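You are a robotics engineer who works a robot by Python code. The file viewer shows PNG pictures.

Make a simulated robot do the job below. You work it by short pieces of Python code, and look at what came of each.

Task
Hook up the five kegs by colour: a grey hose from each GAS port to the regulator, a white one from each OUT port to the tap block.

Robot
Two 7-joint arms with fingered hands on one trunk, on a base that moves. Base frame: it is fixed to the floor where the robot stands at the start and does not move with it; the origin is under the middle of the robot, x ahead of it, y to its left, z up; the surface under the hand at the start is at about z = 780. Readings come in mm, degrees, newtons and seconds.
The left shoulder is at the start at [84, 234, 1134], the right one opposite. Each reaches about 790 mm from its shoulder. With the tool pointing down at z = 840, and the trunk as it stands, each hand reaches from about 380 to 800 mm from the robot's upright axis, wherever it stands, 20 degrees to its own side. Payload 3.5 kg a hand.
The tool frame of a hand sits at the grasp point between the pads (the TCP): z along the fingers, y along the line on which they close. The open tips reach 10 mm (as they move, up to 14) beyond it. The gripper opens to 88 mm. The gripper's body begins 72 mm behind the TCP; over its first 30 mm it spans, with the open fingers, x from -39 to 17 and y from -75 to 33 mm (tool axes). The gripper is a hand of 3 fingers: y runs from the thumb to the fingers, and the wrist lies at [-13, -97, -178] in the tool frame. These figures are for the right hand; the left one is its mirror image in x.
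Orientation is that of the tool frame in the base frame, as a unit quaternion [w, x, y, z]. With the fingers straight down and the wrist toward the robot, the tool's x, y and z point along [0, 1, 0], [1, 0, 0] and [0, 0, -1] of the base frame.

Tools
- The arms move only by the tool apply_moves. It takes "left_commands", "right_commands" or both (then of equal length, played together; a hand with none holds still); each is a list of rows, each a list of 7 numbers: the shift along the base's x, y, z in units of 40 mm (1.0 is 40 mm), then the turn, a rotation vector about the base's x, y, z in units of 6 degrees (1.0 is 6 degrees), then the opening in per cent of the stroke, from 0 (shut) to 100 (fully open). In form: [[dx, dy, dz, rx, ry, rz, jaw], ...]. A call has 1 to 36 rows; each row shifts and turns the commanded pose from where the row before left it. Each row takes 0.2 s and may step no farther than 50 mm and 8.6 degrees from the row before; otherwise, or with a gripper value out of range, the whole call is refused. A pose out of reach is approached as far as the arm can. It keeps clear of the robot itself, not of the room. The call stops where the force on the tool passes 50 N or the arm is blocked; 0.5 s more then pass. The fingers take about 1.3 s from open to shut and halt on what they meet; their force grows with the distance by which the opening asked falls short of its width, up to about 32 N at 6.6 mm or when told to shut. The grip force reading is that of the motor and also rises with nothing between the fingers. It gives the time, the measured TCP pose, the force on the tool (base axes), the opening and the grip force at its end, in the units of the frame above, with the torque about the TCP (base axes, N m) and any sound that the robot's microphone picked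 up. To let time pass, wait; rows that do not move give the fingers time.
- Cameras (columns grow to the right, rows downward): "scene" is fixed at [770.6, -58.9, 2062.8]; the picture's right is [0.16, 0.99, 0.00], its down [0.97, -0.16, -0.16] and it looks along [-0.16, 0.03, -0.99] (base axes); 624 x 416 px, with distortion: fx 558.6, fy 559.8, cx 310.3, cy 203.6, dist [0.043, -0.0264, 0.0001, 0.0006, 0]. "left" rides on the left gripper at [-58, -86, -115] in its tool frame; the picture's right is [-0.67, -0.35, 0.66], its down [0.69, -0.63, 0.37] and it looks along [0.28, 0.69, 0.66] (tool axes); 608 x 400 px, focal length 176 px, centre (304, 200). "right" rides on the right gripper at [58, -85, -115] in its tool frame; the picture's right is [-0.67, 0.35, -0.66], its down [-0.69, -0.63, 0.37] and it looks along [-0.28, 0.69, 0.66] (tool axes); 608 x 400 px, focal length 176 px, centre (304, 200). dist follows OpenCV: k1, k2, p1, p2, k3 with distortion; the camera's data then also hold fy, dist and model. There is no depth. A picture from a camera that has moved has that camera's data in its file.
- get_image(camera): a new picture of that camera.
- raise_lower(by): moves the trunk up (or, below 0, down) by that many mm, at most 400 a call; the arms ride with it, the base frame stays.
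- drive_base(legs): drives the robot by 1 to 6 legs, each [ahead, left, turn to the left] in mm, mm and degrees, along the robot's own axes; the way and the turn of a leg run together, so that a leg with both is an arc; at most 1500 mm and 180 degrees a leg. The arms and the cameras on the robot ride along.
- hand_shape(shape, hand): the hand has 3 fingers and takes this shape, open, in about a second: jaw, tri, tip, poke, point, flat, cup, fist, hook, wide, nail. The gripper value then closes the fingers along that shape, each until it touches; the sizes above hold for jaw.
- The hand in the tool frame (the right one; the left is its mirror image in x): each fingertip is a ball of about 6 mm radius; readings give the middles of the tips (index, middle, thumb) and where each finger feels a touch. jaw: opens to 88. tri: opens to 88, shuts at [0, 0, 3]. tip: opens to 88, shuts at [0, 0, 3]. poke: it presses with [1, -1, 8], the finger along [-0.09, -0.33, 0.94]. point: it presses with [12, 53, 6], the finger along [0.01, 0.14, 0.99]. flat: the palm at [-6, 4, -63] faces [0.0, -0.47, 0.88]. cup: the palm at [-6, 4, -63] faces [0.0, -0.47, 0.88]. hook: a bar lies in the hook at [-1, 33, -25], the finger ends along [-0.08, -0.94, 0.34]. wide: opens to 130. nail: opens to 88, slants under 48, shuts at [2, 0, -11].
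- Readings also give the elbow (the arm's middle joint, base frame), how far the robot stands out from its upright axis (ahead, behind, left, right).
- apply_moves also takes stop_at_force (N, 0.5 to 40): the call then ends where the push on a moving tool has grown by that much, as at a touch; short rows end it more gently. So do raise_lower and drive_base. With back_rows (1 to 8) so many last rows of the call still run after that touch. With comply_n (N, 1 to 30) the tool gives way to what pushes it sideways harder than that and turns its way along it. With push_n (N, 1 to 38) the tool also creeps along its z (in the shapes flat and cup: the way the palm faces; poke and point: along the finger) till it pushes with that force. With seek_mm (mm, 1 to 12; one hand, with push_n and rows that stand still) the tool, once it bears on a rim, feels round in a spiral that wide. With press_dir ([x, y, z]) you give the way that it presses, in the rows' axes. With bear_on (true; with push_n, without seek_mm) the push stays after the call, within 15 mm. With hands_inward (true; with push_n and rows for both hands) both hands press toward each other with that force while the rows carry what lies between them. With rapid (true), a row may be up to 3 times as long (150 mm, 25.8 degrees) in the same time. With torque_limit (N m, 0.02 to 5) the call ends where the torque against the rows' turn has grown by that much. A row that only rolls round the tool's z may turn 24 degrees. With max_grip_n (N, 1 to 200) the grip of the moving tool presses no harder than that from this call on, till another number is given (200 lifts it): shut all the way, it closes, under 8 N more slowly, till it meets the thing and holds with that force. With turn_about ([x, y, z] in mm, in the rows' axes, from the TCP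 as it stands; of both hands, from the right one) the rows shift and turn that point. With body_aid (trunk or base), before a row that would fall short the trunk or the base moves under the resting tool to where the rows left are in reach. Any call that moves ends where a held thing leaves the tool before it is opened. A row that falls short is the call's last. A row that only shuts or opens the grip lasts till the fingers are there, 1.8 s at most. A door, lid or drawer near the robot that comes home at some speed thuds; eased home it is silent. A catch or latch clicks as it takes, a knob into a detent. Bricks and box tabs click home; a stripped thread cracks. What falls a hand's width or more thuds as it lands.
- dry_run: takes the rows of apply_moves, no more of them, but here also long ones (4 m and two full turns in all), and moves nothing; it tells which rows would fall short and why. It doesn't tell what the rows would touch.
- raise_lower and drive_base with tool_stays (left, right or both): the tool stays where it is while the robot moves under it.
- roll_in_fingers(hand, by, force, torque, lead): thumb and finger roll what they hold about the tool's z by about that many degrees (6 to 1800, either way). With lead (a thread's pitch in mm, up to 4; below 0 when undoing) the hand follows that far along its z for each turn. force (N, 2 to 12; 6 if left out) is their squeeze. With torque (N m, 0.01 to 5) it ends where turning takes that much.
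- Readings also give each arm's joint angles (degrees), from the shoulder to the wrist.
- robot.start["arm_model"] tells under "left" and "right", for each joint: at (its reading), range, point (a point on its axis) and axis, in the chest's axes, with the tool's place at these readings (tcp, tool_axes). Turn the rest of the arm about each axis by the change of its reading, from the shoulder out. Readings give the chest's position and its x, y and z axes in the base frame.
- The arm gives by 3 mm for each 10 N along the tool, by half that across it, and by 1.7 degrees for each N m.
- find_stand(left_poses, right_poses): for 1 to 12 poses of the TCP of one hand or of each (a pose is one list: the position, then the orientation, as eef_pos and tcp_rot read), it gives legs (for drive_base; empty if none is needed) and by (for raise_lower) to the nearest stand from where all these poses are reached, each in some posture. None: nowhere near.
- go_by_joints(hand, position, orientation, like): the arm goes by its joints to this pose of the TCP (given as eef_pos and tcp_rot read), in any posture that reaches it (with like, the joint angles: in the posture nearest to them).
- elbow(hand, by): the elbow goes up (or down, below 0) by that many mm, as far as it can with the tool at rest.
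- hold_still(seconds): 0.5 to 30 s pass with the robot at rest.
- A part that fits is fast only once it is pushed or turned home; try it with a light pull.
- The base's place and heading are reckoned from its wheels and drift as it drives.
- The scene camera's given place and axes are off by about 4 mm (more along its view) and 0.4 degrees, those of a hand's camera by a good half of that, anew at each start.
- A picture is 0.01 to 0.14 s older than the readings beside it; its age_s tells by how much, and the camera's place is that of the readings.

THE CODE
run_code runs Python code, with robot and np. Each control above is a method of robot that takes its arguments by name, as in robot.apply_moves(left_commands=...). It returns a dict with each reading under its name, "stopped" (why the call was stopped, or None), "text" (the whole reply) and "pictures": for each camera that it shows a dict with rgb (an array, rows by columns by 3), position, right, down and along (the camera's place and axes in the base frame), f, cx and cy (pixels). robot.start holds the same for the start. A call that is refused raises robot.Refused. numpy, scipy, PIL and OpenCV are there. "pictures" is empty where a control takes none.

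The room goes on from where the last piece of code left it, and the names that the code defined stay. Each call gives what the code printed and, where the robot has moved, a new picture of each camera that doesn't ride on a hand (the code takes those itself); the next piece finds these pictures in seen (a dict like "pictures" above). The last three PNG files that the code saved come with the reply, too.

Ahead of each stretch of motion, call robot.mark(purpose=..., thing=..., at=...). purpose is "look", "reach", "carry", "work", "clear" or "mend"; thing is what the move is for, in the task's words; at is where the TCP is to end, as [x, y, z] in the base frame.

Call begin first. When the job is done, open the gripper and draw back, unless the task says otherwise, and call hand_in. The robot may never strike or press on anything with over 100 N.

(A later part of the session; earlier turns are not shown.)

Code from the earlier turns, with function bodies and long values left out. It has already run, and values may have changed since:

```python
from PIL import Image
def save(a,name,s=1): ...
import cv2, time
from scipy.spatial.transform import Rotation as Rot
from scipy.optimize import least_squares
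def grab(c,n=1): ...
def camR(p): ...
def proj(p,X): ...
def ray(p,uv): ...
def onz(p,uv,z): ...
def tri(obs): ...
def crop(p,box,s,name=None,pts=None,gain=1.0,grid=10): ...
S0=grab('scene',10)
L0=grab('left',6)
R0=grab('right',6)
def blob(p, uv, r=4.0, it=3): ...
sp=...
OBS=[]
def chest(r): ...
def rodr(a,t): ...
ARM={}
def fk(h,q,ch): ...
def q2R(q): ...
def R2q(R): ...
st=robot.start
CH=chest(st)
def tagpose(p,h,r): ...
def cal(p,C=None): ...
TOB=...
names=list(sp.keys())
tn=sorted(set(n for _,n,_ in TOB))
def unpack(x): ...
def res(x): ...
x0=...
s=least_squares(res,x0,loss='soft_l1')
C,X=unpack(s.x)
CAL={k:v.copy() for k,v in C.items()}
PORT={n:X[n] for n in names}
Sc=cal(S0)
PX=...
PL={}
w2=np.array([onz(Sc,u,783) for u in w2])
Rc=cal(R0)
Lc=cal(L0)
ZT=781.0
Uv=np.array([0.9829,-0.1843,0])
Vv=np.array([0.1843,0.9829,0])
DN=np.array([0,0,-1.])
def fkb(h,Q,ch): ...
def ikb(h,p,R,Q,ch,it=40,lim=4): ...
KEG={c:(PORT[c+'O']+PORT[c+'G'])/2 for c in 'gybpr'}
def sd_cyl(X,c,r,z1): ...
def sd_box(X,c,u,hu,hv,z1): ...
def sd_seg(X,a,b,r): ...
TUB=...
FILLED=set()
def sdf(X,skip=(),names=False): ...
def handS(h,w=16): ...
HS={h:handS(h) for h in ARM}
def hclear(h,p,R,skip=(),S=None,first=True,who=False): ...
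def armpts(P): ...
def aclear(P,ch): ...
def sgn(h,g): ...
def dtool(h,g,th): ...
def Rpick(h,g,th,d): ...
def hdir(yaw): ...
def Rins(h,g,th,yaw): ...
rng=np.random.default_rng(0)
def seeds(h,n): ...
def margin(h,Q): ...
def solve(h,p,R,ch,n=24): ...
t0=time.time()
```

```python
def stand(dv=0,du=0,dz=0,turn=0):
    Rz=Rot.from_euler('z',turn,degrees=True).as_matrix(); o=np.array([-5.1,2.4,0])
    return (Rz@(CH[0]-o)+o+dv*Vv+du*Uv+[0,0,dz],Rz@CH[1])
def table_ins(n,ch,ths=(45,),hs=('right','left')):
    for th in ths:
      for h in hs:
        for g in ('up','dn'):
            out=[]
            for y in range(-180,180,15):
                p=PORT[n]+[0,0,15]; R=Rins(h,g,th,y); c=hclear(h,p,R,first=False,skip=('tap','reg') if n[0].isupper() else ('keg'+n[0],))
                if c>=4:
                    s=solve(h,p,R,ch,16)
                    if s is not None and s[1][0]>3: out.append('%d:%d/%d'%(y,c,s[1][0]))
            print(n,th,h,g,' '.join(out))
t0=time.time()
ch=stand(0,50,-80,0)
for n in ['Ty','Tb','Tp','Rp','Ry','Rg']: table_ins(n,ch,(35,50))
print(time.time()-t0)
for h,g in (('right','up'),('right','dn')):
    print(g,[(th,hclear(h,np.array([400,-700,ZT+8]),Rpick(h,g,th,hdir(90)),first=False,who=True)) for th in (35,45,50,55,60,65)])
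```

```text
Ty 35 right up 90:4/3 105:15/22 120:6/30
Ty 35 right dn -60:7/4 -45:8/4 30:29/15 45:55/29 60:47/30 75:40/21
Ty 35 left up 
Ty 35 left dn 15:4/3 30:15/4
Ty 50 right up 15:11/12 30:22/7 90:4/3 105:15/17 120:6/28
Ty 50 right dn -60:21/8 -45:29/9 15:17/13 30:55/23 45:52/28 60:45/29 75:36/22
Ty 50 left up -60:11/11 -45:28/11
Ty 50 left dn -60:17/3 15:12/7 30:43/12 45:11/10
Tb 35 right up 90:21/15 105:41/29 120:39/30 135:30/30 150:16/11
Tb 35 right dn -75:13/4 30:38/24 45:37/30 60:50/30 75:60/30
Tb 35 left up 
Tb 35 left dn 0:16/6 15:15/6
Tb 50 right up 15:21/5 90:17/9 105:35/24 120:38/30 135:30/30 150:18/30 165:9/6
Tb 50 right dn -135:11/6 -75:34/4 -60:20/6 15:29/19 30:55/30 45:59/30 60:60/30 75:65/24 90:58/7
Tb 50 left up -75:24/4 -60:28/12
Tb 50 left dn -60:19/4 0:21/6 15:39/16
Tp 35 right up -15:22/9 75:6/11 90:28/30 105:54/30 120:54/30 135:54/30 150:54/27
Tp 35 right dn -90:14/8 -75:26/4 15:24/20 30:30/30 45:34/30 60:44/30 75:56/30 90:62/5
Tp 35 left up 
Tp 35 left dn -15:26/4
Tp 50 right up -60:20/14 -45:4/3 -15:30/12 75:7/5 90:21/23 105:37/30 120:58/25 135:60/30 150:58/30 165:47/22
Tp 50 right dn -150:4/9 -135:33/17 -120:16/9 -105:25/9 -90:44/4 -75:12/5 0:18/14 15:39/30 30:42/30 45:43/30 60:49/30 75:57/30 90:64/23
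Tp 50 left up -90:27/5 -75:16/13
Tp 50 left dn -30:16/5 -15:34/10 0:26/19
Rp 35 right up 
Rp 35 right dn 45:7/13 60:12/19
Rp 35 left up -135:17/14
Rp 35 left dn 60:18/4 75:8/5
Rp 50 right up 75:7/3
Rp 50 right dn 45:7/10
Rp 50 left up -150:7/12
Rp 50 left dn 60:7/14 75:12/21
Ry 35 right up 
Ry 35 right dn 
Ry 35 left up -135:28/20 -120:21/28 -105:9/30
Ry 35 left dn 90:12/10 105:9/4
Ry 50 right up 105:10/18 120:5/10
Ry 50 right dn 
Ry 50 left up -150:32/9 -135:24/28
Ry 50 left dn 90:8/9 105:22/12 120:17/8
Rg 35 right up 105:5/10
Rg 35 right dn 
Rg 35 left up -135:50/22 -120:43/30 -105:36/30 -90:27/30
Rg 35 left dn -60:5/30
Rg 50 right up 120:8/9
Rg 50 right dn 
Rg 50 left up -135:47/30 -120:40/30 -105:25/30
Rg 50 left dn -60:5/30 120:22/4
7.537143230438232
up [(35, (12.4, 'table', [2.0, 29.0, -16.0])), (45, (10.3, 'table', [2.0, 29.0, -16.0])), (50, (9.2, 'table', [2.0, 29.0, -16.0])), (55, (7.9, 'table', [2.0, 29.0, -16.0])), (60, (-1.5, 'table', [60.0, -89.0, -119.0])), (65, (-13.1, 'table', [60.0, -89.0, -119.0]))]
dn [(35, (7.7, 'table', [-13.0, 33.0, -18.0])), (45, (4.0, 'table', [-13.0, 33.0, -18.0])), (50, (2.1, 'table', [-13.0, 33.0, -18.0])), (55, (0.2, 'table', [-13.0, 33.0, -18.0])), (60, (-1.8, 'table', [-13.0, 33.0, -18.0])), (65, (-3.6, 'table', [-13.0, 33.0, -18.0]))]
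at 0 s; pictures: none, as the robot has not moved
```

```python
t0=time.time()
print('--- right hand at regulator'); 
for dv in (150,300):
    print('dv',dv); ch=stand(dv,50,-50,0)
    for n in ['Rp','Ry','Rg','Rb','Rr']: table_ins(n,ch,(45,),('right',))
print('--- left hand at tap')
for dv in (-150,-300):
    print('dv',dv); ch=stand(dv,50,-50,0)
    for n in ['Ty','Tb','Tp','Tr','Tg']: table_ins(n,ch,(45,),('left',))
def table_pick(n,ch,hs=('right','left'),ths=(30,45),P=None):
    P=P or PL[n]; p=P['front']-14*P['d']; out=[]
    for h in hs:
        for g in ('up','dn'):
            for th in ths:
                R=Rpick(h,g,th,P['d']); c=hclear(h,p,R,first=False,skip=('table',))
                if c>3:
                    s=solve(h,p,R,ch,16)
                    if s is not None and s[1][0]>3: out.append('%s-%s%d:%d/%d'%(h[0],g,th,c,s[1][0]))
    print(n,' '.join(out))
for a in ((0,0,0),(0,50,-80)):
    print(a)
    for n in PL: table_pick(n,stand(*a))
print(time.time()-t0)
```

```text
--- right hand at regulator
dv 150
Rp 45 right up 
Rp 45 right dn -135:17/3 45:7/26 60:4/10
Ry 45 right up 105:9/8
Ry 45 right dn -120:21/9
Rg 45 right up 
Rg 45 right dn -105:37/7 -90:28/10 -75:5/7
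Rb 45 right up -15:9/16 120:4/4
Rb 45 right dn -105:65/3 -90:63/16 -75:50/20 -60:27/4 45:8/10
Rr 45 right up 0:41/11 15:36/11 30:15/7 120:17/11
Rr 45 right dn -90:51/7 -75:48/19 -60:45/19 -45:34/14 -30:9/5 45:20/11 60:18/7
dv 300
Rp 45 right up 
Rp 45 right dn -150:7/12 -135:17/6 45:7/20 60:4/4
Ry 45 right up 105:9/7
Ry 45 right dn -165:33/10 -150:36/8 -135:29/18 -105:7/5
Rg 45 right up -60:5/19
Rg 45 right dn -150:57/12 -135:51/14 -120:44/12 -105:37/22 -75:5/10
Rb 45 right up -60:39/14 -45:32/26 -30:20/21 -15:9/6 120:4/4
Rb 45 right dn -150:63/8 -135:65/23 -120:65/27 -105:65/22 -90:63/21 -75:50/14 -60:27/5 45:8/10
Rr 45 right up -45:48/23 -30:47/13 -15:48/22 0:41/21 15:36/14 30:15/6 120:17/9 150:6/4
Rr 45 right dn -135:46/9 -120:48/19 -105:51/10 -90:51/25 -75:48/26 -60:45/12 -45:34/3 -30:9/5 45:20/13 60:18/10 75:24/13
--- left hand at tap
dv -150
Ty 45 left up -60:6/6 -45:13/4
Ty 45 left dn 15:18/10 30:33/6 45:6/4 105:14/7
Tb 45 left up -75:15/5 -60:18/6
Tb 45 left dn 0:23/12 15:30/17
Tp 45 left up -90:19/7 -75:14/4
Tp 45 left dn -60:26/4 -30:7/3 -15:33/9 0:19/16 90:37/3
Tr 45 left up -135:19/6 -120:29/6 -105:25/7 -90:10/5
Tr 45 left dn -60:29/13 -45:33/13 -30:33/19 -15:14/12 75:36/5
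Tg 45 left up -135:33/17 -120:31/15 -105:16/12 0:34/4
Tg 45 left dn -60:41/23 -45:41/24 -30:18/14 75:45/6
dv -300
Ty 45 left up -60:6/5 -45:13/4 30:30/4 45:50/4
Ty 45 left dn 15:18/10 45:6/4 90:5/3 105:14/10 120:6/10
Tb 45 left up -75:15/6 -60:18/4 45:47/4
Tb 45 left dn 0:23/7 15:30/10 90:16/5 105:40/7 120:36/12
Tp 45 left up -90:19/8 -75:14/6 15:22/3
Tp 45 left dn -60:26/6 -30:7/4 -15:33/17 0:19/16 75:5/3 90:37/7 105:62/7 120:60/6
Tr 45 left up -135:19/11 -120:29/10 -105:25/17 -90:10/12 0:22/4 15:26/11 30:30/10
Tr 45 left dn -60:29/15 -45:33/17 -30:33/8 -15:14/12 75:36/3 90:64/14 105:59/10
Tg 45 left up -135:33/17 -120:31/15 -105:16/12 -15:29/12 0:34/13 15:39/15 30:41/16
Tg 45 left dn -60:41/17 -45:41/4 -30:18/14 60:42/5 75:45/4 90:42/6 105:40/18
(0, 0, 0)
W1a r-up30:167/30 r-up45:162/30 r-dn30:174/23 r-dn45:179/30
W1b r-up30:139/30 r-up45:131/30 r-dn30:155/26 r-dn45:159/30
G1a r-up30:103/5 r-up45:90/7
G1b r-up30:88/10 r-up45:74/11
W2a r-up30:67/30 r-up45:52/30 r-dn30:78/25 r-dn45:82/30
W2b r-up30:48/30 r-up45:27/30 r-dn30:70/30 r-dn45:69/30
G2a r-up30:26/9 r-dn30:15/30 r-dn45:11/30
G2b 
G3a 
G3b 
W3a 
W3b 
G4a l-up30:78/30 l-up45:97/27 l-dn30:85/30 l-dn45:89/30
G4b l-up30:64/30 l-up45:72/13 l-dn30:62/30 l-dn45:66/30
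W4a l-up30:66/30 l-up45:35/18 l-dn30:161/30 l-dn45:137/24
W4b l-up30:111/30 l-up45:78/30 l-dn30:158/30 l-dn45:120/26
G5a l-up30:47/30 l-up45:43/30
G5b l-up30:58/30 l-up45:49/30
W5a l-dn30:77/30 l-dn45:77/30
W5b l-dn30:10/30 l-dn45:7/30
(0, 50, -80)
W1a r-up30:167/24 r-up45:162/30 r-dn30:174/10 r-dn45:179/19
W1b r-up30:139/29 r-up45:131/30 r-dn30:155/12 r-dn45:159/21
G1a 
G1b 
W2a r-up30:67/30 r-up45:52/30 r-dn30:78/9 r-dn45:82/16
W2b r-up30:48/30 r-up45:27/30 r-dn30:70/14 r-dn45:69/20
G2a r-up30:26/30 r-up45:7/13 r-dn30:15/30 r-dn45:11/30
G2b 
G3a r-up30:36/26 r-up45:38/30
G3b r-up45:33/26
W3a l-up30:4/30
W3b l-up30:20/30
G4a l-up30:78/30 l-up45:97/28 l-dn30:85/30 l-dn45:89/30
G4b l-up30:64/30 l-up45:72/12 l-dn30:62/30 l-dn45:66/30
W4a l-up30:66/12 l-up45:35/6 l-dn30:161/30 l-dn45:137/18
W4b l-up30:111/18 l-up45:78/19 l-dn30:158/23 l-dn45:120/13
G5a l-up30:47/30 l-up45:43/30 l-dn45:41/24
G5b l-up30:58/30 l-up45:49/30
W5a l-up30:85/14 l-dn30:77/30 l-dn45:77/27
W5b l-dn30:10/30 l-dn45:7/30
15.598873615264893
at 0 s; pictures: none, as the robot has not moved
```

```python
for n,h,g,ys in (('Rp','right','dn',range(40,75,5)),('Rp','left','up',range(-150,-120,5)),('Ry','left','up',range(-150,-110,10))):
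    for th in (20,28,35,45):
        print(n,h,g,th,[(y,)+hclear(h,PORT[n]+[0,0,15],Rins(h,g,th,y),first=False,skip=('tap','reg'),who=True) for y in ys])
def overlay(p,box,s,poses,name,w=88):
    im=crop(p,box,s); pc=cal(p)
    for h,tp,R in poses:
        S=handS(h,w); X=S[:,:3]@R.T+tp; uv=proj(pc,X); dep=(X-pc['position'])@pc['along']
        for (u,v),r,dd in zip(uv,S[:,3],dep):
            if dd>20: cv2.circle(im,(int((u-box[0])*s+(s-1)/2),int((v-box[1])*s+(s-1)/2)),int(r*pc['f']/dd*s),(255,0,255),1)
    Image.fromarray(im).save(name)
overlay(S0,(150,0,500,160),4,[(h,np.array(st[h+'_eef_pos']),q2R(st[h+'_tcp_rot'])) for h in ARM],'a.png')
overlay(R0,(230,120,608,400),4,[('right',np.array(st['right_eef_pos']),q2R(st['right_tcp_rot']))],'b.png')
```

```text
Rp right dn 20 [(40, 5.5, 'kegp', [-14.0, 37.0, -37.0]), (45, 7.5, 'kegp', [-14.0, 38.0, -25.0]), (50, 9.4, 'kegp', [-14.0, 38.0, -25.0]), (55, 11.6, 'kegp', [-14.0, 38.0, -25.0]), (60, 14.2, 'kegp', [-14.0, 38.0, -25.0]), (65, 17.1, 'kegp', [-14.0, 38.0, -25.0]), (70, 12.2, 'kegr', [-13.0, -69.0, -109.0])]
Rp right dn 28 [(40, 5.5, 'kegp', [-14.0, 37.0, -37.0]), (45, 7.6, 'kegp', [-14.0, 38.0, -25.0]), (50, 9.0, 'kegp', [-14.0, 38.0, -25.0]), (55, 10.9, 'kegp', [-14.0, 38.0, -25.0]), (60, 13.1, 'kegp', [-14.0, 38.0, -25.0]), (65, 15.3, 'kegr', [-26.0, -64.0, -112.0]), (70, 5.8, 'kegr', [-13.0, -69.0, -109.0])]
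Rp right dn 35 [(40, 5.7, 'kegp', [-14.0, 37.0, -50.0]), (45, 7.7, 'kegp', [-14.0, 37.0, -37.0]), (50, 8.8, 'kegp', [-14.0, 38.0, -25.0]), (55, 10.3, 'kegp', [-14.0, 38.0, -25.0]), (60, 12.1, 'kegp', [-14.0, 38.0, -25.0]), (65, 7.8, 'kegr', [-26.0, -64.0, -112.0]), (70, -1.0, 'kegr', [-26.0, -64.0, -112.0])]
Rp right dn 45 [(40, 5.6, 'kegp', [-14.0, 37.0, -50.0]), (45, 7.6, 'kegp', [-14.0, 37.0, -37.0]), (50, 8.8, 'kegp', [-14.0, 38.0, -25.0]), (55, 9.6, 'kegp', [-14.0, 38.0, -25.0]), (60, 4.9, 'kegr', [-26.0, -64.0, -112.0]), (65, -2.6, 'kegr', [-26.0, -64.0, -112.0]), (70, -10.2, 'kegr', [-13.0, -69.0, -109.0])]
Rp left up 20 [(-150, 7.7, 'kegr', [14.0, 37.0, -50.0]), (-145, 11.7, 'kegr', [14.0, 37.0, -37.0]), (-140, 14.9, 'kegr', [14.0, 38.0, -25.0]), (-135, 17.4, 'kegr', [14.0, 38.0, -25.0]), (-130, 20.4, 'kegr', [14.0, 38.0, -25.0]), (-125, 20.9, 'kegp', [-3.0, -28.0, -28.0])]
Rp left up 28 [(-150, 7.7, 'kegr', [14.0, 37.0, -50.0]), (-145, 11.7, 'kegr', [14.0, 37.0, -37.0]), (-140, 14.9, 'kegr', [14.0, 38.0, -25.0]), (-135, 17.5, 'kegr', [14.0, 38.0, -25.0]), (-130, 20.4, 'kegp', [-60.0, -89.0, -119.0]), (-125, 12.2, 'kegp', [-60.0, -89.0, -119.0])]
Rp left up 35 [(-150, 7.7, 'kegr', [-3.0, 36.0, -62.0]), (-145, 11.7, 'kegr', [14.0, 37.0, -37.0]), (-140, 14.9, 'kegr', [14.0, 38.0, -25.0]), (-135, 17.5, 'kegr', [14.0, 38.0, -25.0]), (-130, 12.4, 'kegp', [-60.0, -89.0, -119.0]), (-125, 3.8, 'kegp', [-60.0, -89.0, -119.0])]
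Rp left up 45 [(-150, 7.7, 'kegr', [14.0, 36.0, -62.0]), (-145, 11.7, 'kegr', [-3.0, 36.0, -62.0]), (-140, 13.7, 'kegp', [-60.0, -89.0, -119.0]), (-135, 6.0, 'kegp', [-60.0, -89.0, -119.0]), (-130, -0.8, 'kegp', [-60.0, -89.0, -119.0]), (-125, -6.7, 'kegp', [-60.0, -89.0, -119.0])]
Ry left up 20 [(-150, 38.4, 'kegp', [-2.0, -23.0, -18.0]), (-140, 33.5, 'kegp', [-2.0, -23.0, -18.0]), (-130, 28.6, 'kegp', [-2.0, -23.0, -18.0]), (-120, 23.7, 'kegp', [-2.0, -23.0, -18.0])]
Ry left up 28 [(-150, 37.3, 'kegp', [-2.0, -23.0, -18.0]), (-140, 32.4, 'kegp', [-2.0, -23.0, -18.0]), (-130, 27.6, 'kegp', [-2.0, -23.0, -18.0]), (-120, 22.5, 'kegp', [-3.0, -28.0, -28.0])]
Ry left up 35 [(-150, 36.0, 'kegp', [-2.0, -23.0, -18.0]), (-140, 31.3, 'kegp', [-2.0, -23.0, -18.0]), (-130, 26.7, 'kegp', [-2.0, -23.0, -18.0]), (-120, 21.1, 'kegp', [-3.0, -28.0, -28.0])]
Ry left up 45 [(-150, 33.9, 'kegp', [-2.0, -23.0, -18.0]), (-140, 29.4, 'kegp', [-2.0, -23.0, -18.0]), (-130, 24.5, 'kegp', [-3.0, -28.0, -28.0]), (-120, 14.5, 'kegp', [-60.0, -89.0, -119.0])]
at 0 s; pictures: a.png, b.png
```

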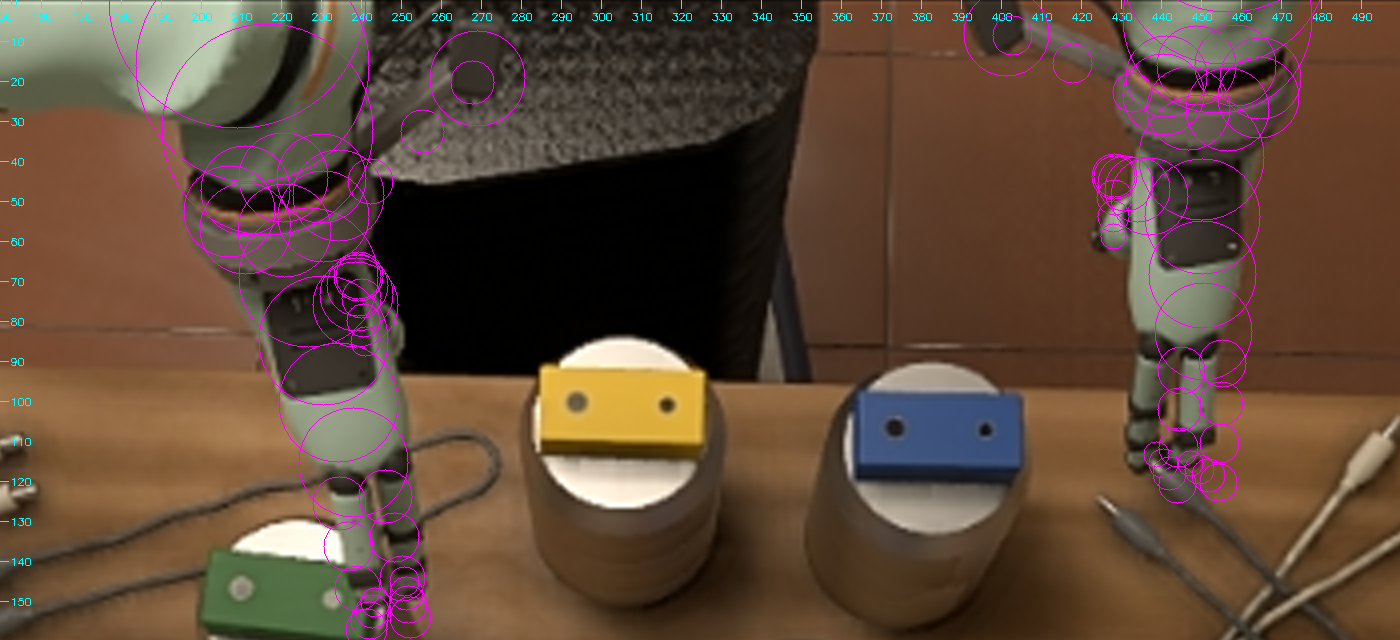

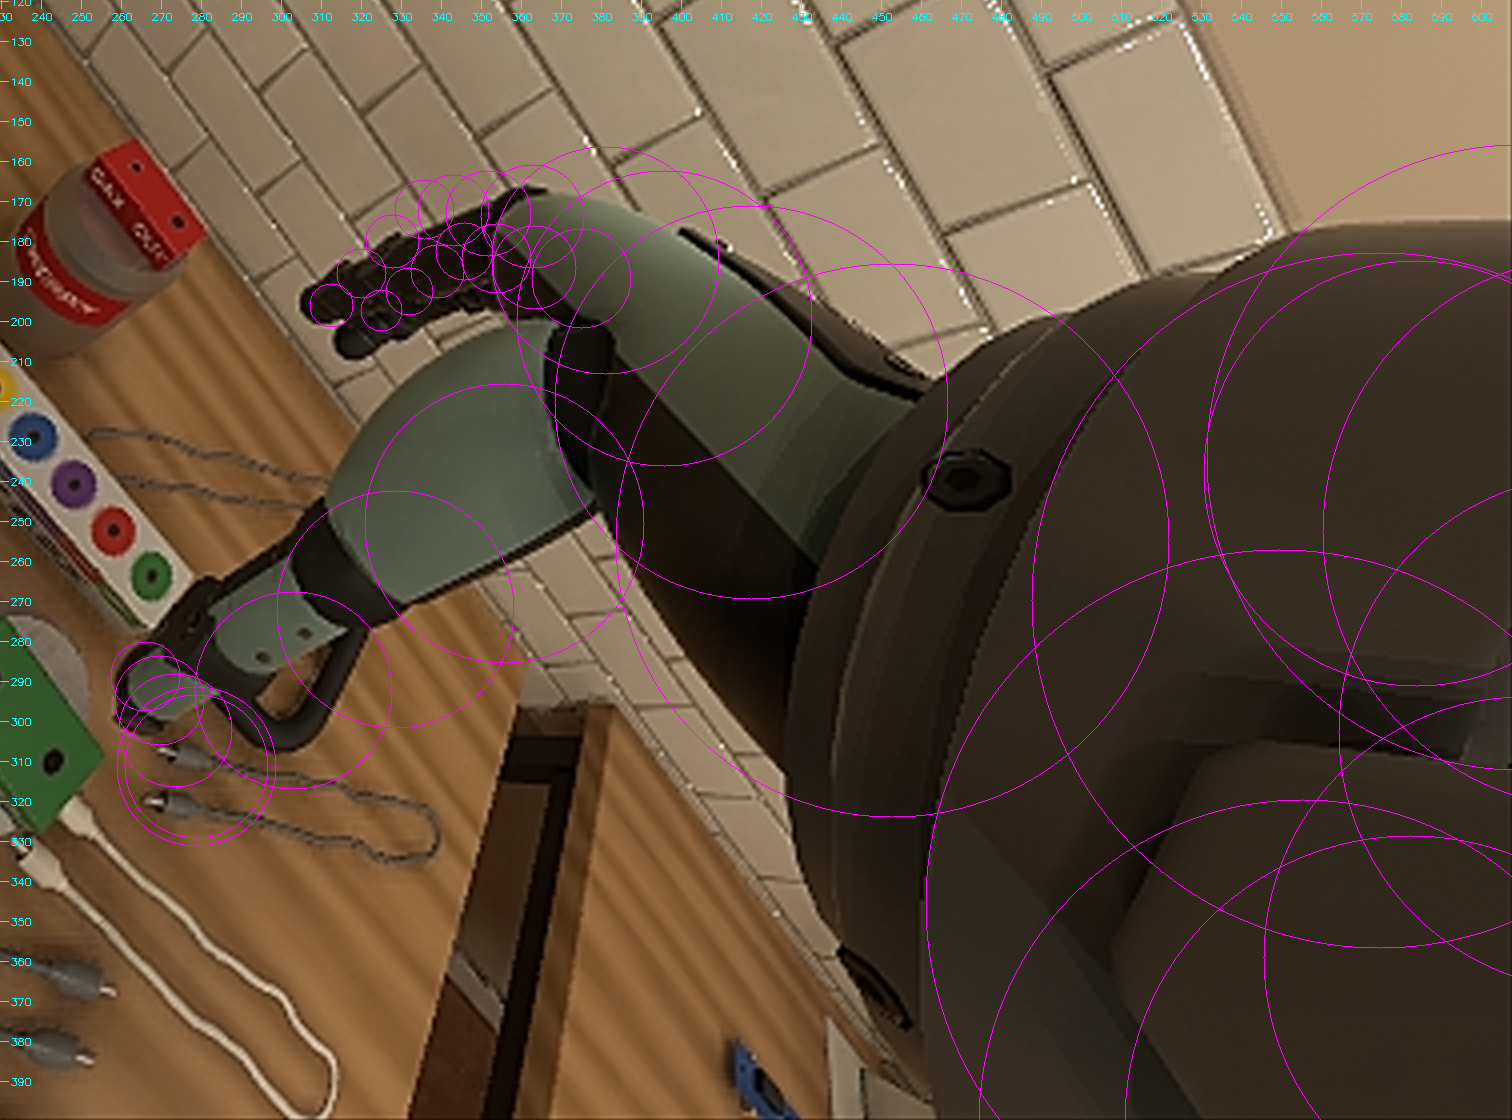

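```python
def handS(h,w=16):
    S=[]
    def seg(a,b,r0,r1,n):
        for t in np.linspace(0,1,n): S.append(list(np.array(a)*(1-t)+np.array(b)*t)+[r0*(1-t)+r1*t])
    y=w/2+6; tb=np.array([6,-24,-62.]); tt=np.array([0,-y,2.]); tm=tb*.42+tt*.58+[0,-6,0]
    seg(tt,tm,6,9,4); seg(tm,tb,10,15,4)
    for xt,xb,dy,dz in ((2,4,0,0),(-10,-14,6,-3)):
        b=np.array([xb,33,-62.]); t=np.array([xt,y+dy,2.+dz]); m=b*.45+t*.55+[0,9,0]
        seg(t,m,6,8,4); seg(m,b,8,10,4)
    seg([-6,25,-74],[-10,-35,-100],20,24,4)
    W=np.array([-12.7,-97,-178]); a=np.array([0,.602,.798]); b=np.array([0,.798,-.602])
    for t in np.arange(8)*np.pi/4: S.append(list(W+76*a+19*(np.cos(t)*b+np.sin(t)*np.array([1,0,0])))+[15])
    seg(W+45*a,W,34,40,3)
    seg([18,-56,-122],[58,-88,-119],8,8,3); S.append([60,-89,-119,16])
    S=np.array(S)
    if h=='left': S[:,0]*=-1
    return S
HS={h:handS(h) for h in ARM}
def show(h,p,R,ch,n=60,k=4):
    s=solve(h,p,R,ch,n)
    if s is None: print('  none'); return
    Q,sc,P=s; seen_=[]
    for q,c,pp in zip(Q,sc,P):
        key=(q[5]>0,int(np.round(q[4]/90)),int(np.round(q[6]/120)))
        if key in seen_: continue
        seen_.append(key); print('  ',q.round(),'score %.0f'%c,'elbow',pp[3].round())
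        if len(seen_)>=k: break
for a in ((0,0,0),(0,0,-80)):
    ch=stand(*a); print(a)
    P_=PL['W2a']; print(' pick'); show('right',P_['front']-14*P_['d'],Rpick('right','dn',38,P_['d']),ch)
    print(' Ty'); show('right',PORT['Ty']+[0,0,15],Rins('right','dn',38,45),ch)
    print(' yO'); show('right',PORT['yO']+[0,0,15],Rins('right','dn',38,60),ch)
    P_=PL['G5a']; print(' G5a'); show('left',P_['front']-14*P_['d'],Rpick('left','up',32,P_['d']),ch)
    print(' Rp'); show('left',PORT['Rp']+[0,0,15],Rins('left','up',32,-133),ch)
```

```text
(0, 0, 0)
 pick
   [ -6.  57.  -1. 115.  81. -44.  43.] score 29 elbow [  35. -495.  953.]
   [  -4.   73.  -14.  115. -117.   26. -143.] score 29 elbow [  61. -527. 1017.]
   [  7.  86. -34. 116.  53. -10.  75.] score 28 elbow [  98. -539. 1074.]
   [ 18.  91. -49. 116.   9.  -7. 120.] score 28 elbow [ 118. -539. 1098.]
 Ty
   [  96.   39. -125.   55.    8.   65.  -20.] score 22 elbow [ 377. -314. 1125.]
   [ 76.  42. -76.  55. -47.  66.   5.] score 17 elbow [ 353. -353. 1051.]
   [  68.   39.  -56.   55.  151.  -73. -128.] score 13 elbow [ 342. -350. 1016.]
   [  94.   40. -118.   55. -145.  -64. -162.] score 10 elbow [ 374. -323. 1116.]
 yO
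   [  40.   14.   -6.  126.  134. -129.  -47.] score 18 elbow [ 251. -286.  875.]
   [  44.   35.  -18.  126. -111.   97.   56.] score 18 elbow [ 267. -377.  927.]
   [ 45.  37. -20. 126. 127. -94. -67.] score 18 elbow [ 269. -383.  933.]
   [ 49.  48. -28. 126. -97.  79.  60.] score 18 elbow [ 276. -419.  977.]
 G5a
   [  54.   46.  -26.   43. -124.   44.  107.] score 30 elbow [295. 406. 991.]
   [ 57.  50. -40.  43.  87. -38. -49.] score 30 elbow [ 297.  415. 1008.]
   [ 58.  21.  44.  44.  33. -65. -72.] score 30 elbow [321. 317. 956.]
   [  78.   57. -101.   44.  -44.   16.  101.] score 30 elbow [ 323.  414. 1078.]
 Rp
  none
(0, 0, -80)
 pick
   [ -10.   83.   -1.  123. -113.   29. -136.] score 21 elbow [  60. -541.  996.]
   [ -4.  50.  15. 123.  88. -68.  54.] score 21 elbow [  38. -479.  850.]
   [  1. 100. -22. 124.  62. -10.  78.] score 20 elbow [  97. -540. 1072.]
   [   9.  103.  -32.  124. -135.    7.  -92.] score 20 elbow [ 105. -537. 1084.]
 Ty
   [ 107.   45. -126.   64.    7.   64.  -14.] score 20 elbow [ 369. -328. 1105.]
   [ 83.  49. -77.  64. -45.  65.  14.] score 18 elbow [ 353. -373. 1019.]
   [  73.   45.  -54.   64.  150.  -74. -117.] score 14 elbow [ 345. -370.  971.]
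   [ 102.   47. -116.   64. -150.  -62. -154.] score 14 elbow [ 365. -343. 1089.]
 yO
   [  56.   35.  -13.  125.  135. -102.  -52.] score 19 elbow [ 312. -361.  890.]
   [  56.   36.  -13.  125. -107.  101.   65.] score 19 elbow [ 312. -364.  893.]
   [ 62.  52. -27. 126. 137. -78. -68.] score 18 elbow [ 307. -422.  960.]
   [ 82.  70. -54. 127. -60.  53.  59.] score 17 elbow [ 291. -457. 1068.]
 G5a
   [ 67.  63. -58.  56.  95. -39. -36.] score 30 elbow [292. 449. 993.]
   [  87.   66. -103.   56.  -65.   21.  120.] score 30 elbow [ 310.  437. 1055.]
   [ 64.  18.  53.  56.  28. -82. -66.] score 26 elbow [339. 294. 895.]
   [ 57.  26.  32.  55.  44. -79. -55.] score 25 elbow [319. 336. 884.]
 Rp
  none
at 0 s; pictures: none, as the robot has not moved
```

```python
def cur(h,r=None):
    r=r or LAST; return np.array(r[h+'_eef_pos'],float),q2R(r[h+'_tcp_rot'])
LAST=st
def row(p0,R0_,p1,R1,j):
    return list((np.array(p1)-p0)/40)+list(np.degrees(Rot.from_matrix(R1@R0_.T).as_rotvec())/6)+[j]
p0,R0_=cur('right')
Rf=Rot.from_euler('y',-53,degrees=True).as_matrix()@R0_
for z in (1130,950):
  for x in (820,860,900,940,980):
    r=robot.dry_run(right_commands=[row(p0,R0_,[x,-234,z],Rf,100)]); print(z,x,r['text'].split('\n')[0][:330])
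print(robot.find_stand(left_poses=[list(PORT['Rp']+[0,0,15])+R2q(Rins('left','up',32,-133))])['text'])
for a in ((0,40,0),(0,40,-100),(-60,40,-100),(-60,40,-160),(-60,40,-100,-10.6),(-100,40,-100,-20)):
    print(a); show('left',PORT['Rp']+[0,0,15],Rins('left','up',32,-133),stand(*a),k=2)
```

```text
1130 820 right hand would fall short: row 1 (row 1: joint 5 at its end (1 is at the shoulder); short by 68.0 mm and 10.0 degrees; another posture of the arm reaches the last pose; with body_aid the robot looks for a place from which the rows are in reach)
1130 860 right hand would fall short: row 1 (row 1: joint 5 at its end (1 is at the shoulder); short by 50.0 mm and 7.0 degrees; another posture of the arm reaches the last pose; with body_aid the robot looks for a place from which the rows are in reach)
1130 900 right hand would fall short: row 1 (row 1: the arm is stretched; short by 29.0 mm and 3.0 degrees; the last pose is in reach with the trunk moved by -100.0 mm; with body_aid the robot looks for a place from which the rows are in reach)
1130 940 right hand would fall short: row 1 (row 1: the arm is stretched; short by 80.0 mm and 8.0 degrees; no clear posture reaches the last pose from here; it does with the base 100.0 mm ahead and 0.0 to the left and the trunk moved by -150.0; with body_aid the robot looks for a place from which the rows are in reach)
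1130 980 right hand would fall short: row 1 (row 1: the arm is stretched; short by 128.0 mm and 13.0 degrees; no clear posture reaches the last pose from here; it does with the base 200.0 mm ahead and 0.0 to the left; with body_aid the robot looks for a place from which the rows are in reach)
950 820 right hand would fall short: row 1 (row 1: joint 5 at its end (1 is at the shoulder); short by 180.0 mm and 21.0 degrees; another posture of the arm reaches the last pose; with body_aid the robot looks for a place from which the rows are in reach)
950 860 right hand would fall short: row 1 (row 1: joint 5 at its end (1 is at the shoulder); short by 180.0 mm and 20.0 degrees; the last pose is in reach with the trunk moved by -100.0 mm; with body_aid the robot looks for a place from which the rows are in reach)
950 900 right hand would fall short: row 1 (row 1: joint 5 at its end (1 is at the shoulder); short by 175.0 mm and 18.0 degrees; the last pose is in reach with the trunk moved by -150.0 mm; with body_aid the robot looks for a place from which the rows are in reach)
950 940 right hand would fall short: row 1 (row 1: joint 5 at its end (1 is at the shoulder); short by 153.0 mm and 15.0 degrees; the last pose is in reach with the trunk moved by -150.0 mm; with body_aid the robot looks for a place from which the rows are in reach)
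950 980 right hand would fall short: row 1 (row 1: the arm is stretched; short by 134.0 mm and 12.0 degrees; no clear posture reaches the last pose from here; it does with the base 100.0 mm ahead and 0.0 to the left and the trunk moved by -150.0; with body_aid the robot looks for a place from which the rows are in reach)
legs: [[150.0, 0.0, 0.0]]
by: -100.0
(0, 40, 0)
  none
(0, 40, -100)
   [ 89.  32. -85.  41. -34.  73. 136.] score 10 elbow [421. 275. 993.]
   [  96.   32. -107.   41. -150.  -73.  -12.] score 9 elbow [ 425.  264. 1019.]
(-60, 40, -100)
   [ 101.   28. -142.   33. -108.  -90.  -16.] score -4 elbow [ 415.  193. 1030.]
   [  98.   32. -123.   33.    0.   86.  117.] score -7 elbow [ 413.  209. 1020.]
(-60, 40, -160)
   [ 94.  39. -87.  40. -35.  83. 134.] score -5 elbow [406. 244. 967.]
   [  97.   39.  -96.   40. -159.  -83.   -1.] score -6 elbow [407. 240. 977.]
(-60, 40, -100, -10.6)
   [  99.   55. -122.   59.    3.   72.  116.] score 17 elbow [ 439.  246. 1062.]
   [  96.   56. -115.   59. -143.  -71.  -22.] score 16 elbow [ 436.  254. 1053.]
(-100, 40, -100, -20)
   [  97.   73. -126.   66. -136.  -76.  -28.] score 19 elbow [ 442.  226. 1077.]
   [  89.   76. -109.   67.   -9.   73.  117.] score 14 elbow [ 435.  243. 1058.]
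at 0 s; pictures: scene
```

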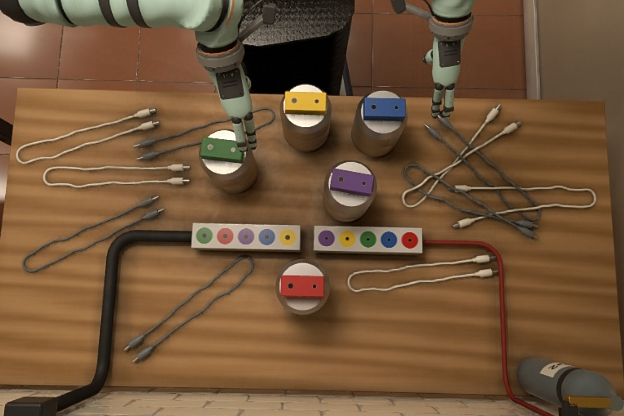

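```python
from scipy.spatial.transform import Slerp
from scipy.interpolate import PchipInterpolator
JAW={'left':100,'right':100}
def dense(p0,R0_,wps,blend=40,n=60):
    """wps: list of (pos,R); corners rounded; returns dense poses"""
    Ps=[np.array(p0,float)]+[np.array(w[0],float) for w in wps]; Rs=[R0_]+[w[1] for w in wps]
    PP=[];QQ=[]
    for i in range(len(Ps)-1):
        dr=Rot.from_matrix(Rs[i+1]@Rs[i].T).as_rotvec()
        L=max(np.linalg.norm(Ps[i+1]-Ps[i]),np.degrees(np.linalg.norm(dr))*5.5,1); k=max(2,int(L/2))
        t=np.arange(0 if i==0 else 1,k+1)/k
        PP.append(Ps[i]+t[:,None]*(Ps[i+1]-Ps[i])); QQ.append((Rot.from_rotvec(t[:,None]*dr)*Rot.from_matrix(Rs[i])).as_quat())
    PP=np.concatenate(PP);QQ=np.concatenate(QQ)
    for i in range(1,len(QQ)):
        if QQ[i]@QQ[i-1]<0: QQ[i]*=-1
    Z=np.concatenate([PP,QQ],1); N=len(Z); cs=np.vstack([np.zeros(7),np.cumsum(Z,0)]); i=np.arange(N); w=np.minimum(np.minimum(i,N-1-i),int(blend/2))
    Z=(cs[i+w+1]-cs[i-w])/(2*w+1)[:,None]
    return Z[:,:3],Rot.from_quat(Z[:,3:])
def path(p0,R0_,wps,step=42,rstep=7.8,blend=40,ease=(1,1),n=None):
    PP,RR=dense(p0,R0_,wps,blend)
    ds=np.maximum(np.linalg.norm(np.diff(PP,axis=0),axis=1)/step,np.degrees((RR[1:]*RR[:-1].inv()).magnitude())/rstep)+1e-9
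    s=np.r_[0,np.cumsum(ds)]; S=s[-1]
    def prof(n):
        v=np.ones(n)
        if n>=4:
            if ease[0]: v[0]=.4; v[1]=.8
            if ease[1]: v[-1]=.35; v[-2]=min(v[-2],.75)
        return v
    if n is None:
        n=1
        while prof(n).sum()<S: n+=1
    v=prof(n); t=np.r_[0,np.cumsum(v)]/v.sum()*S; t[-1]=S
    P=np.stack([np.interp(t,s,PP[:,k]) for k in range(3)],1); R=Slerp(s,RR)(np.clip(t,0,S)).as_matrix()
    return P,R
def torows(P,R,j0,j1=None,jspan=(0,1)):
    n=len(P)-1; j1=j0 if j1 is None else j1
    js=np.interp(np.arange(1,n+1)/n,jspan,[j0,j1])
    return [[float(v) for v in row(P[i],R[i],P[i+1],R[i+1],js[i])] for i in range(n)]
def simpath(h,q0,P,R,ch,pref=0.0):
    q=np.array(q0,float)[None]; out=[];errs=[];PJ=[]
    for i in range(1,len(P)):
        for t in (0.5,1):
            Rm=Slerp([0,1],Rot.from_matrix([R[i-1],R[i]]))(t).as_matrix()
            q,e,pj=ikb(h,P[i-1]*(1-t)+P[i]*t,Rm,q,ch,it=5,lim=2)
        out.append(q[0]);errs.append(e[0]);PJ.append(pj[0])
    return np.array(out),np.array(errs),np.array(PJ)
def check(h,P,R,q0=None,skip=(),w=16,ch=None,dry=True,verbose=True):
    S=handS(h,w); cl=[hclear(h,p,r,skip=skip,S=S,first=False,who=True) for p,r in zip(P,R)]; i=int(np.argmin([c[0] for c in cl]))
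    ch=ch or chest(LAST); q0=LAST[h+'_joint angles'] if q0 is None else q0
    Q,e,PJ=simpath(h,q0,P,R,ch); ac=aclear(PJ,ch)
    if verbose:
        print('rows',len(P)-1,'hand clear',cl[i],'at',i,'| sim err %.0f margin %.0f arm clear %.0f@%d minJ6 %.0f'%(e.max(),margin(h,Q).min(),ac.min(),ac.argmin(),np.abs(Q[:,5]).min()),'end',Q[-1].round(),'elbow',PJ[-1,3].round())
    if dry:
        k=max(1,int(np.ceil((len(P)-1)/36))); idx=sorted(set(list(range(0,len(P),k))+[len(P)-1]))
        t=robot.dry_run(**{h+'_commands':torows(P[idx],R[idx],JAW[h])})['text'].split('\n')[0]
        if verbose: print('  dry:',t[:260])
        return Q,t
    return Q,None
def brief(r,h):
    print(h,'t',r['t'],'stopped',r['stopped'],'pos',r[h+'_eef_pos'],'F',r[h+'_force'],'T',r[h+'_ft_torque'],'w',r[h+'_grip_width'],'gf',r[h+'_grip_force'],'\n   q',r[h+'_joint angles'],'elbow',r[h+'_elbow'])
    for k in r:
        if k not in st and k!='pictures': print('  ',k,':',r[k])
def act(name,show=None,**kw):
    global LAST
    r=getattr(robot,name)(**kw); LAST=r
    for h in ([show] if isinstance(show,str) else show or []): brief(r,h)
    return r
def run(h,rows,quiet=False,**kw):
    for i in range(0,len(rows),36):
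        r=act('apply_moves',**{h+'_commands':rows[i:i+36]},**kw)
        JAW[h]=rows[i:i+36][-1][6]
        if r['stopped']: break
    if not quiet: brief(r,h)
    return r
STAND=0
def snap(c,n=3):
    p=grab(c,n); p['stand']=STAND
    if c!='scene': tagpose(p,c,LAST); p['cx']-=0.5; p['cy']-=0.5
    return p
h='right'; P_=PL['W2a']; gp=P_['front']-14*P_['d']; Rg=Rpick(h,'dn',38,P_['d'])
p0,R0_=cur(h); hov=gp+[0,0,55]
P,R=path(p0,R0_,[([430,-330,1080],Rg),(hov,Rg)],blend=80)
Q,t=check(h,P,R,w=40); print(Q[::3].round())
```

```text
rows 14 hand clear (63.0, 'table', [-11.0, 38.0, -19.0]) at 14 | sim err 3 margin 2 arm clear 141@0 minJ6 3 end [  19.  100.  -46.  123. -162.    6.  -68.] elbow [ 114. -538. 1149.]
  dry: every row is in reach
[[ 129.   70.  -75.  110. -119.  106. -142.]
 [ 109.   97.  -67.  126. -108.   81. -133.]
 [  94.  120.  -79.  129.  -81.   43. -144.]
 [  85.  118.  -97.  130.  -77.   15. -146.]
 [  22.  103.  -47.  124. -162.    6.  -65.]]
at 0 s; pictures: scene
```

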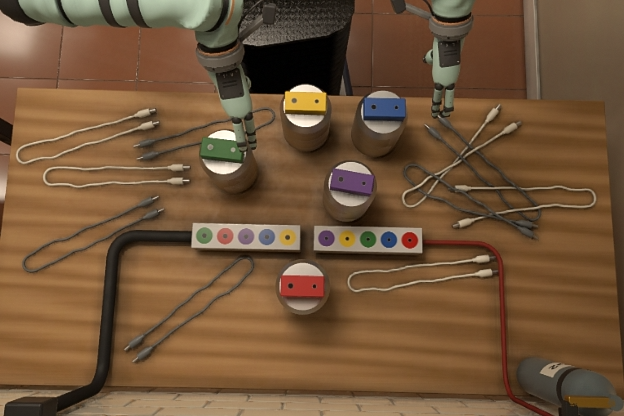

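```python
robot.mark(purpose='reach',thing='white hose for the yellow keg, first plug',at=[float(v) for v in gp])
r=act('hand_shape',shape='tip',hand='right'); print(r['right_fingertips'], r['right_grip_width'])
r=run('right',torows(P,R,100,30,(0.2,0.9))); print(r['right_fingertips'], r['chest position'], list(r['pictures']))
Ra=snap('right'); Sa=snap('scene',4); La=snap('left')
crop(Ra,(200,120,440,330),6,'a.png',pts=proj(cal(Ra),[PL['W2a']['front'],gp,PL['W2b']['front']]),gain=1.3); crop(Sa,(60,60,260,220),6,'b.png'); save(Ra['rgb'],'c.png',2)
```

```text
[[0.8, 48.7, 1.5], [-7.9, -3.1, -35.7], [0.1, -49.9, 0.6]] 87.8
right t 5.6 stopped None pos [419.7, -317.8, 843.7] F [-0.3, 1.1, 0.3] T [-0.01, -0.02, -0.02] w 27.7 gf 0.0 
   q [122.6, 113.8, -147.7, 128.7, -165.1, 3.9, -64.5] elbow [111.0, -527.3, 1156.9]
   right joints allow a turn about the tool's z of : [350.0, 0.0]
[[-0.1, 19.1, 3.4], [-7.1, -2.9, -39.5], [0.4, -19.5, 2.8]] [40.2, -0.7, 1080.8] []
at 6 s; pictures: scene, a.png, b.png, c.png
```

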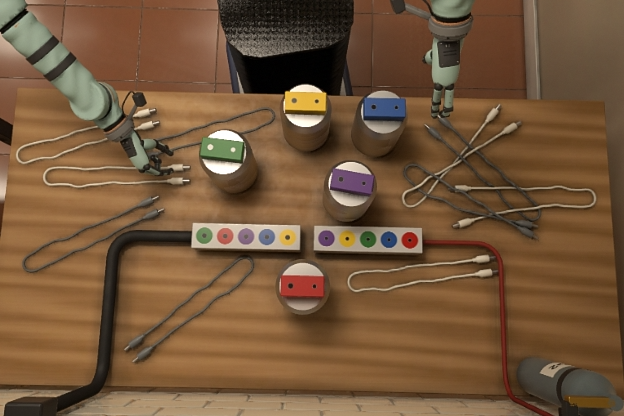

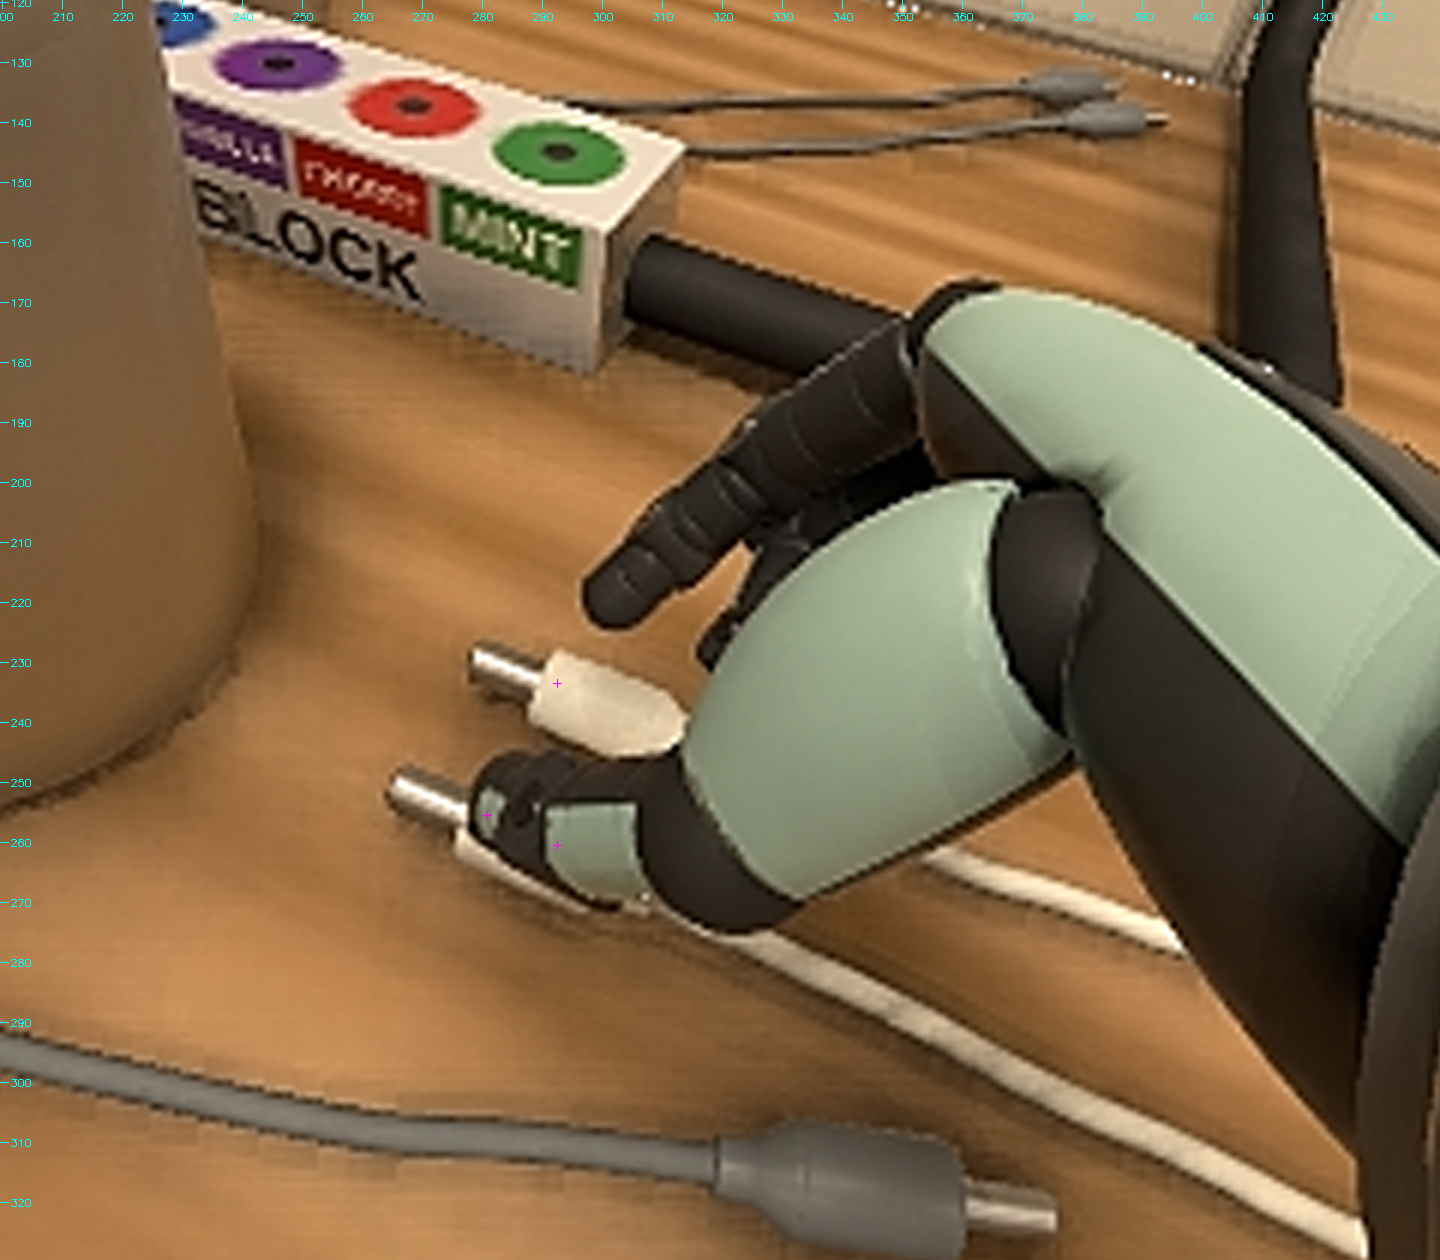

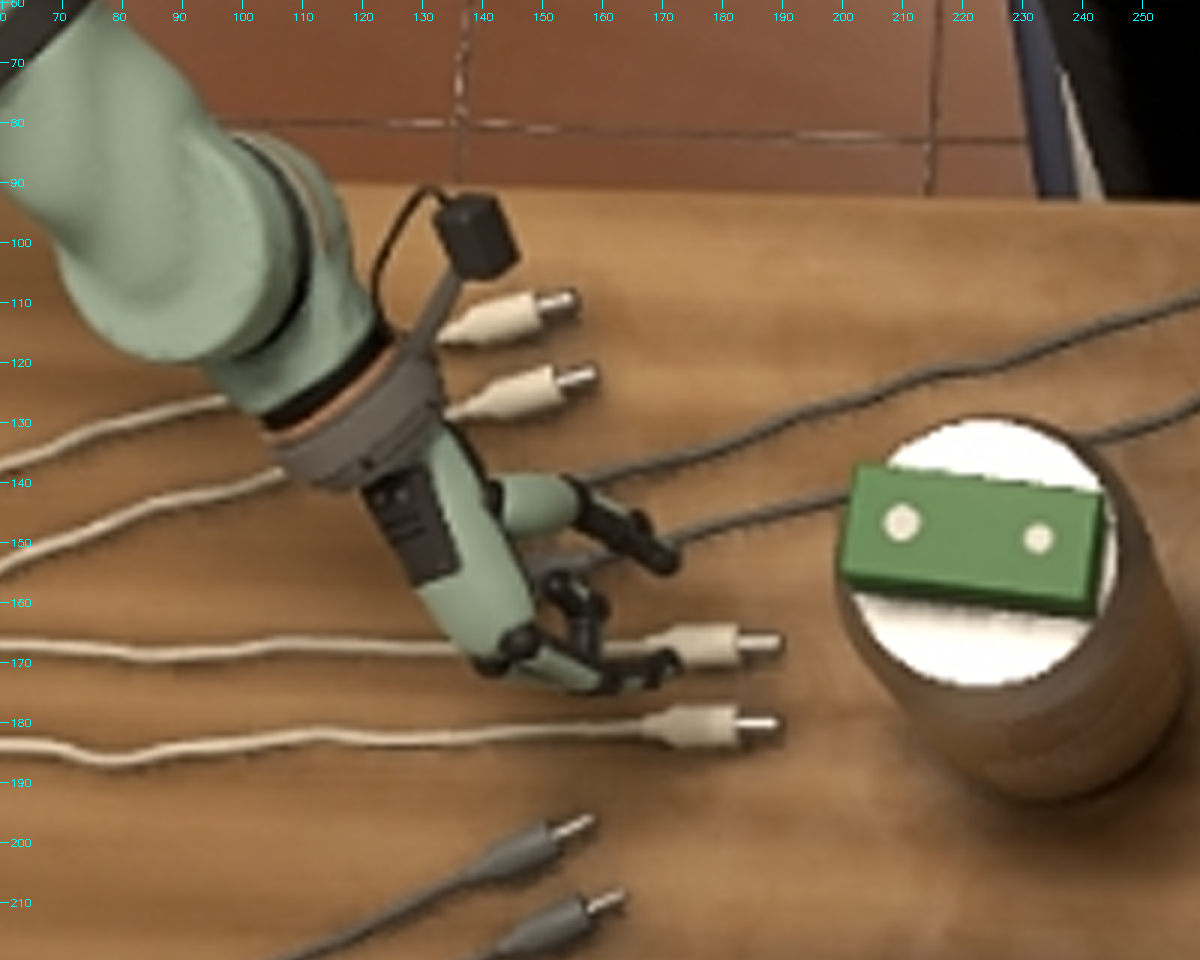

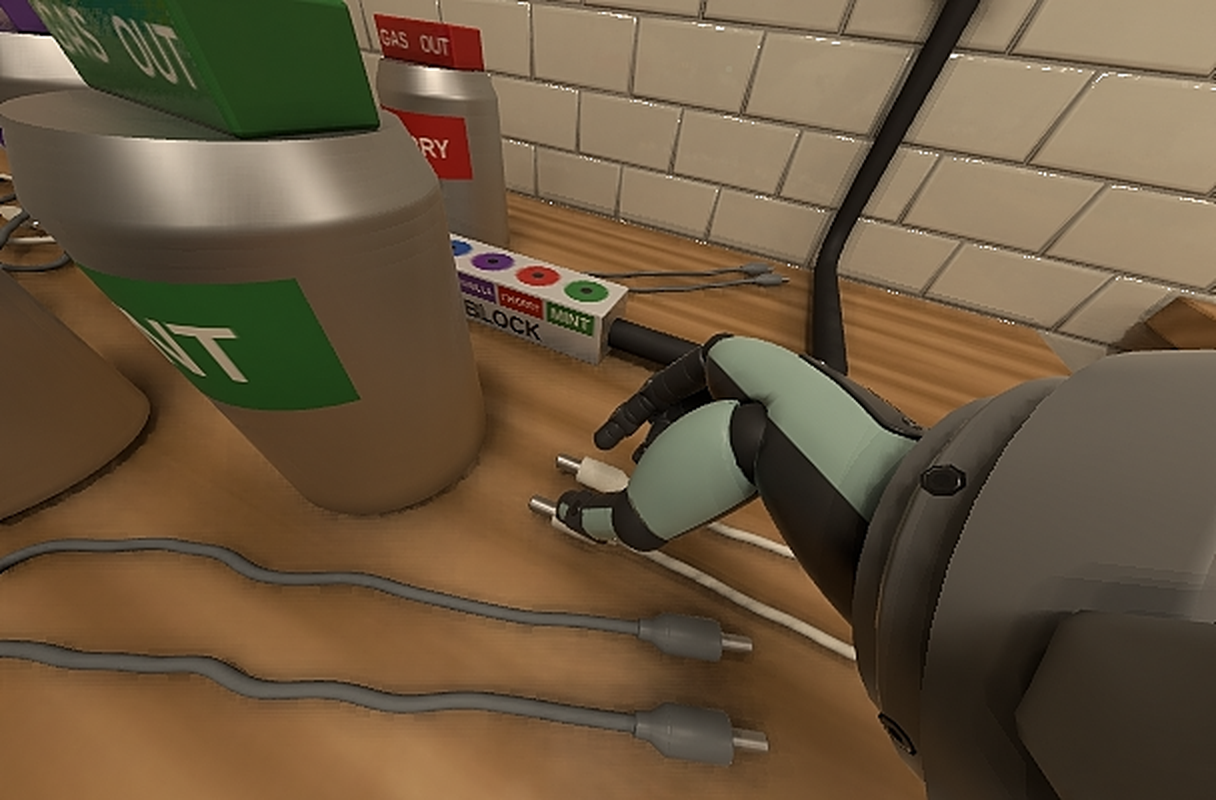

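```python
print(LAST['left_eef_pos'],LAST['chest axes'],LAST['trunk travel left (down, up)'],LAST['robot x, y, heading'])
Rac=cal(Ra)
for n in ('Tp','Tr','Tg'):
    pr=proj(Rac,PORT[n]); uv=blob(Ra,pr,4.0); print(n,pr,(uv-pr).round(2)); OBS.append((Ra,n,uv))
print('block corner top',tri([(Rac,(299.6,158)),(Sc,(192.3,222.5))]))
top=tri([(Rac,(299.6,158)),(Sc,(192.3,222.5))])[0]
print([ (z,proj(Rac,[top[0],top[1],z])) for z in (778,782,786)])
print('W2b tip',tri([(Rac,(278.3,229.6)),(Sc,(189.2,180))]))
print('W2a tip',tri([(Rac,(265,250.6)),(Sc,(189.4,166.6))]))
print('G1b tip',tri([(Rac,(375.6,322)),(Sc,(136.5,158.6))]))
crop(Ra,(300,290,400,390),12,'a.png',gain=1.4); crop(Ra,(255,205,325,280),14,'b.png',gain=1.2);crop(Ra,(270,135,330,195),14,'c.png',gain=1.4)
```

```text
[446.7, 209.1, 1137.6] [[0.9743, 0.0001, -0.2253], [0.0, 1.0, 0.0006], [0.2253, -0.0006, 0.9743]] [-163.0, 292.0] [-5.1, 2.4, -0.0]
Tp [246.7 129.6] [-0.6 -0.7]
Tr [269.6 136.8] [-1.1  0.4]
Tg [293.8 144.4] [-1.1  0.4]
block corner top (array([ 564. , -288.3,  826.9]), [array([ 1.3, -0.1]), array([ 0.8, -0.4])])
[(778, array([298.2, 183. ])), (782, array([298.4, 181.2])), (786, array([298.6, 179.3]))]
W2b tip (array([ 457.5, -290.7,  787.1]), [array([ 1.1, -0.2]), array([ 0.5, -0.3])])
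W2a tip (array([ 426.1, -286. ,  788. ]), [array([ 1.3, -0.3]), array([ 0.5, -0.4])])
G1b tip (array([ 387.8, -405.6,  786.4]), [array([1.1, 0.4]), array([0.4, 0.1])])
at 6 s; pictures: a.png, b.png, c.png
```

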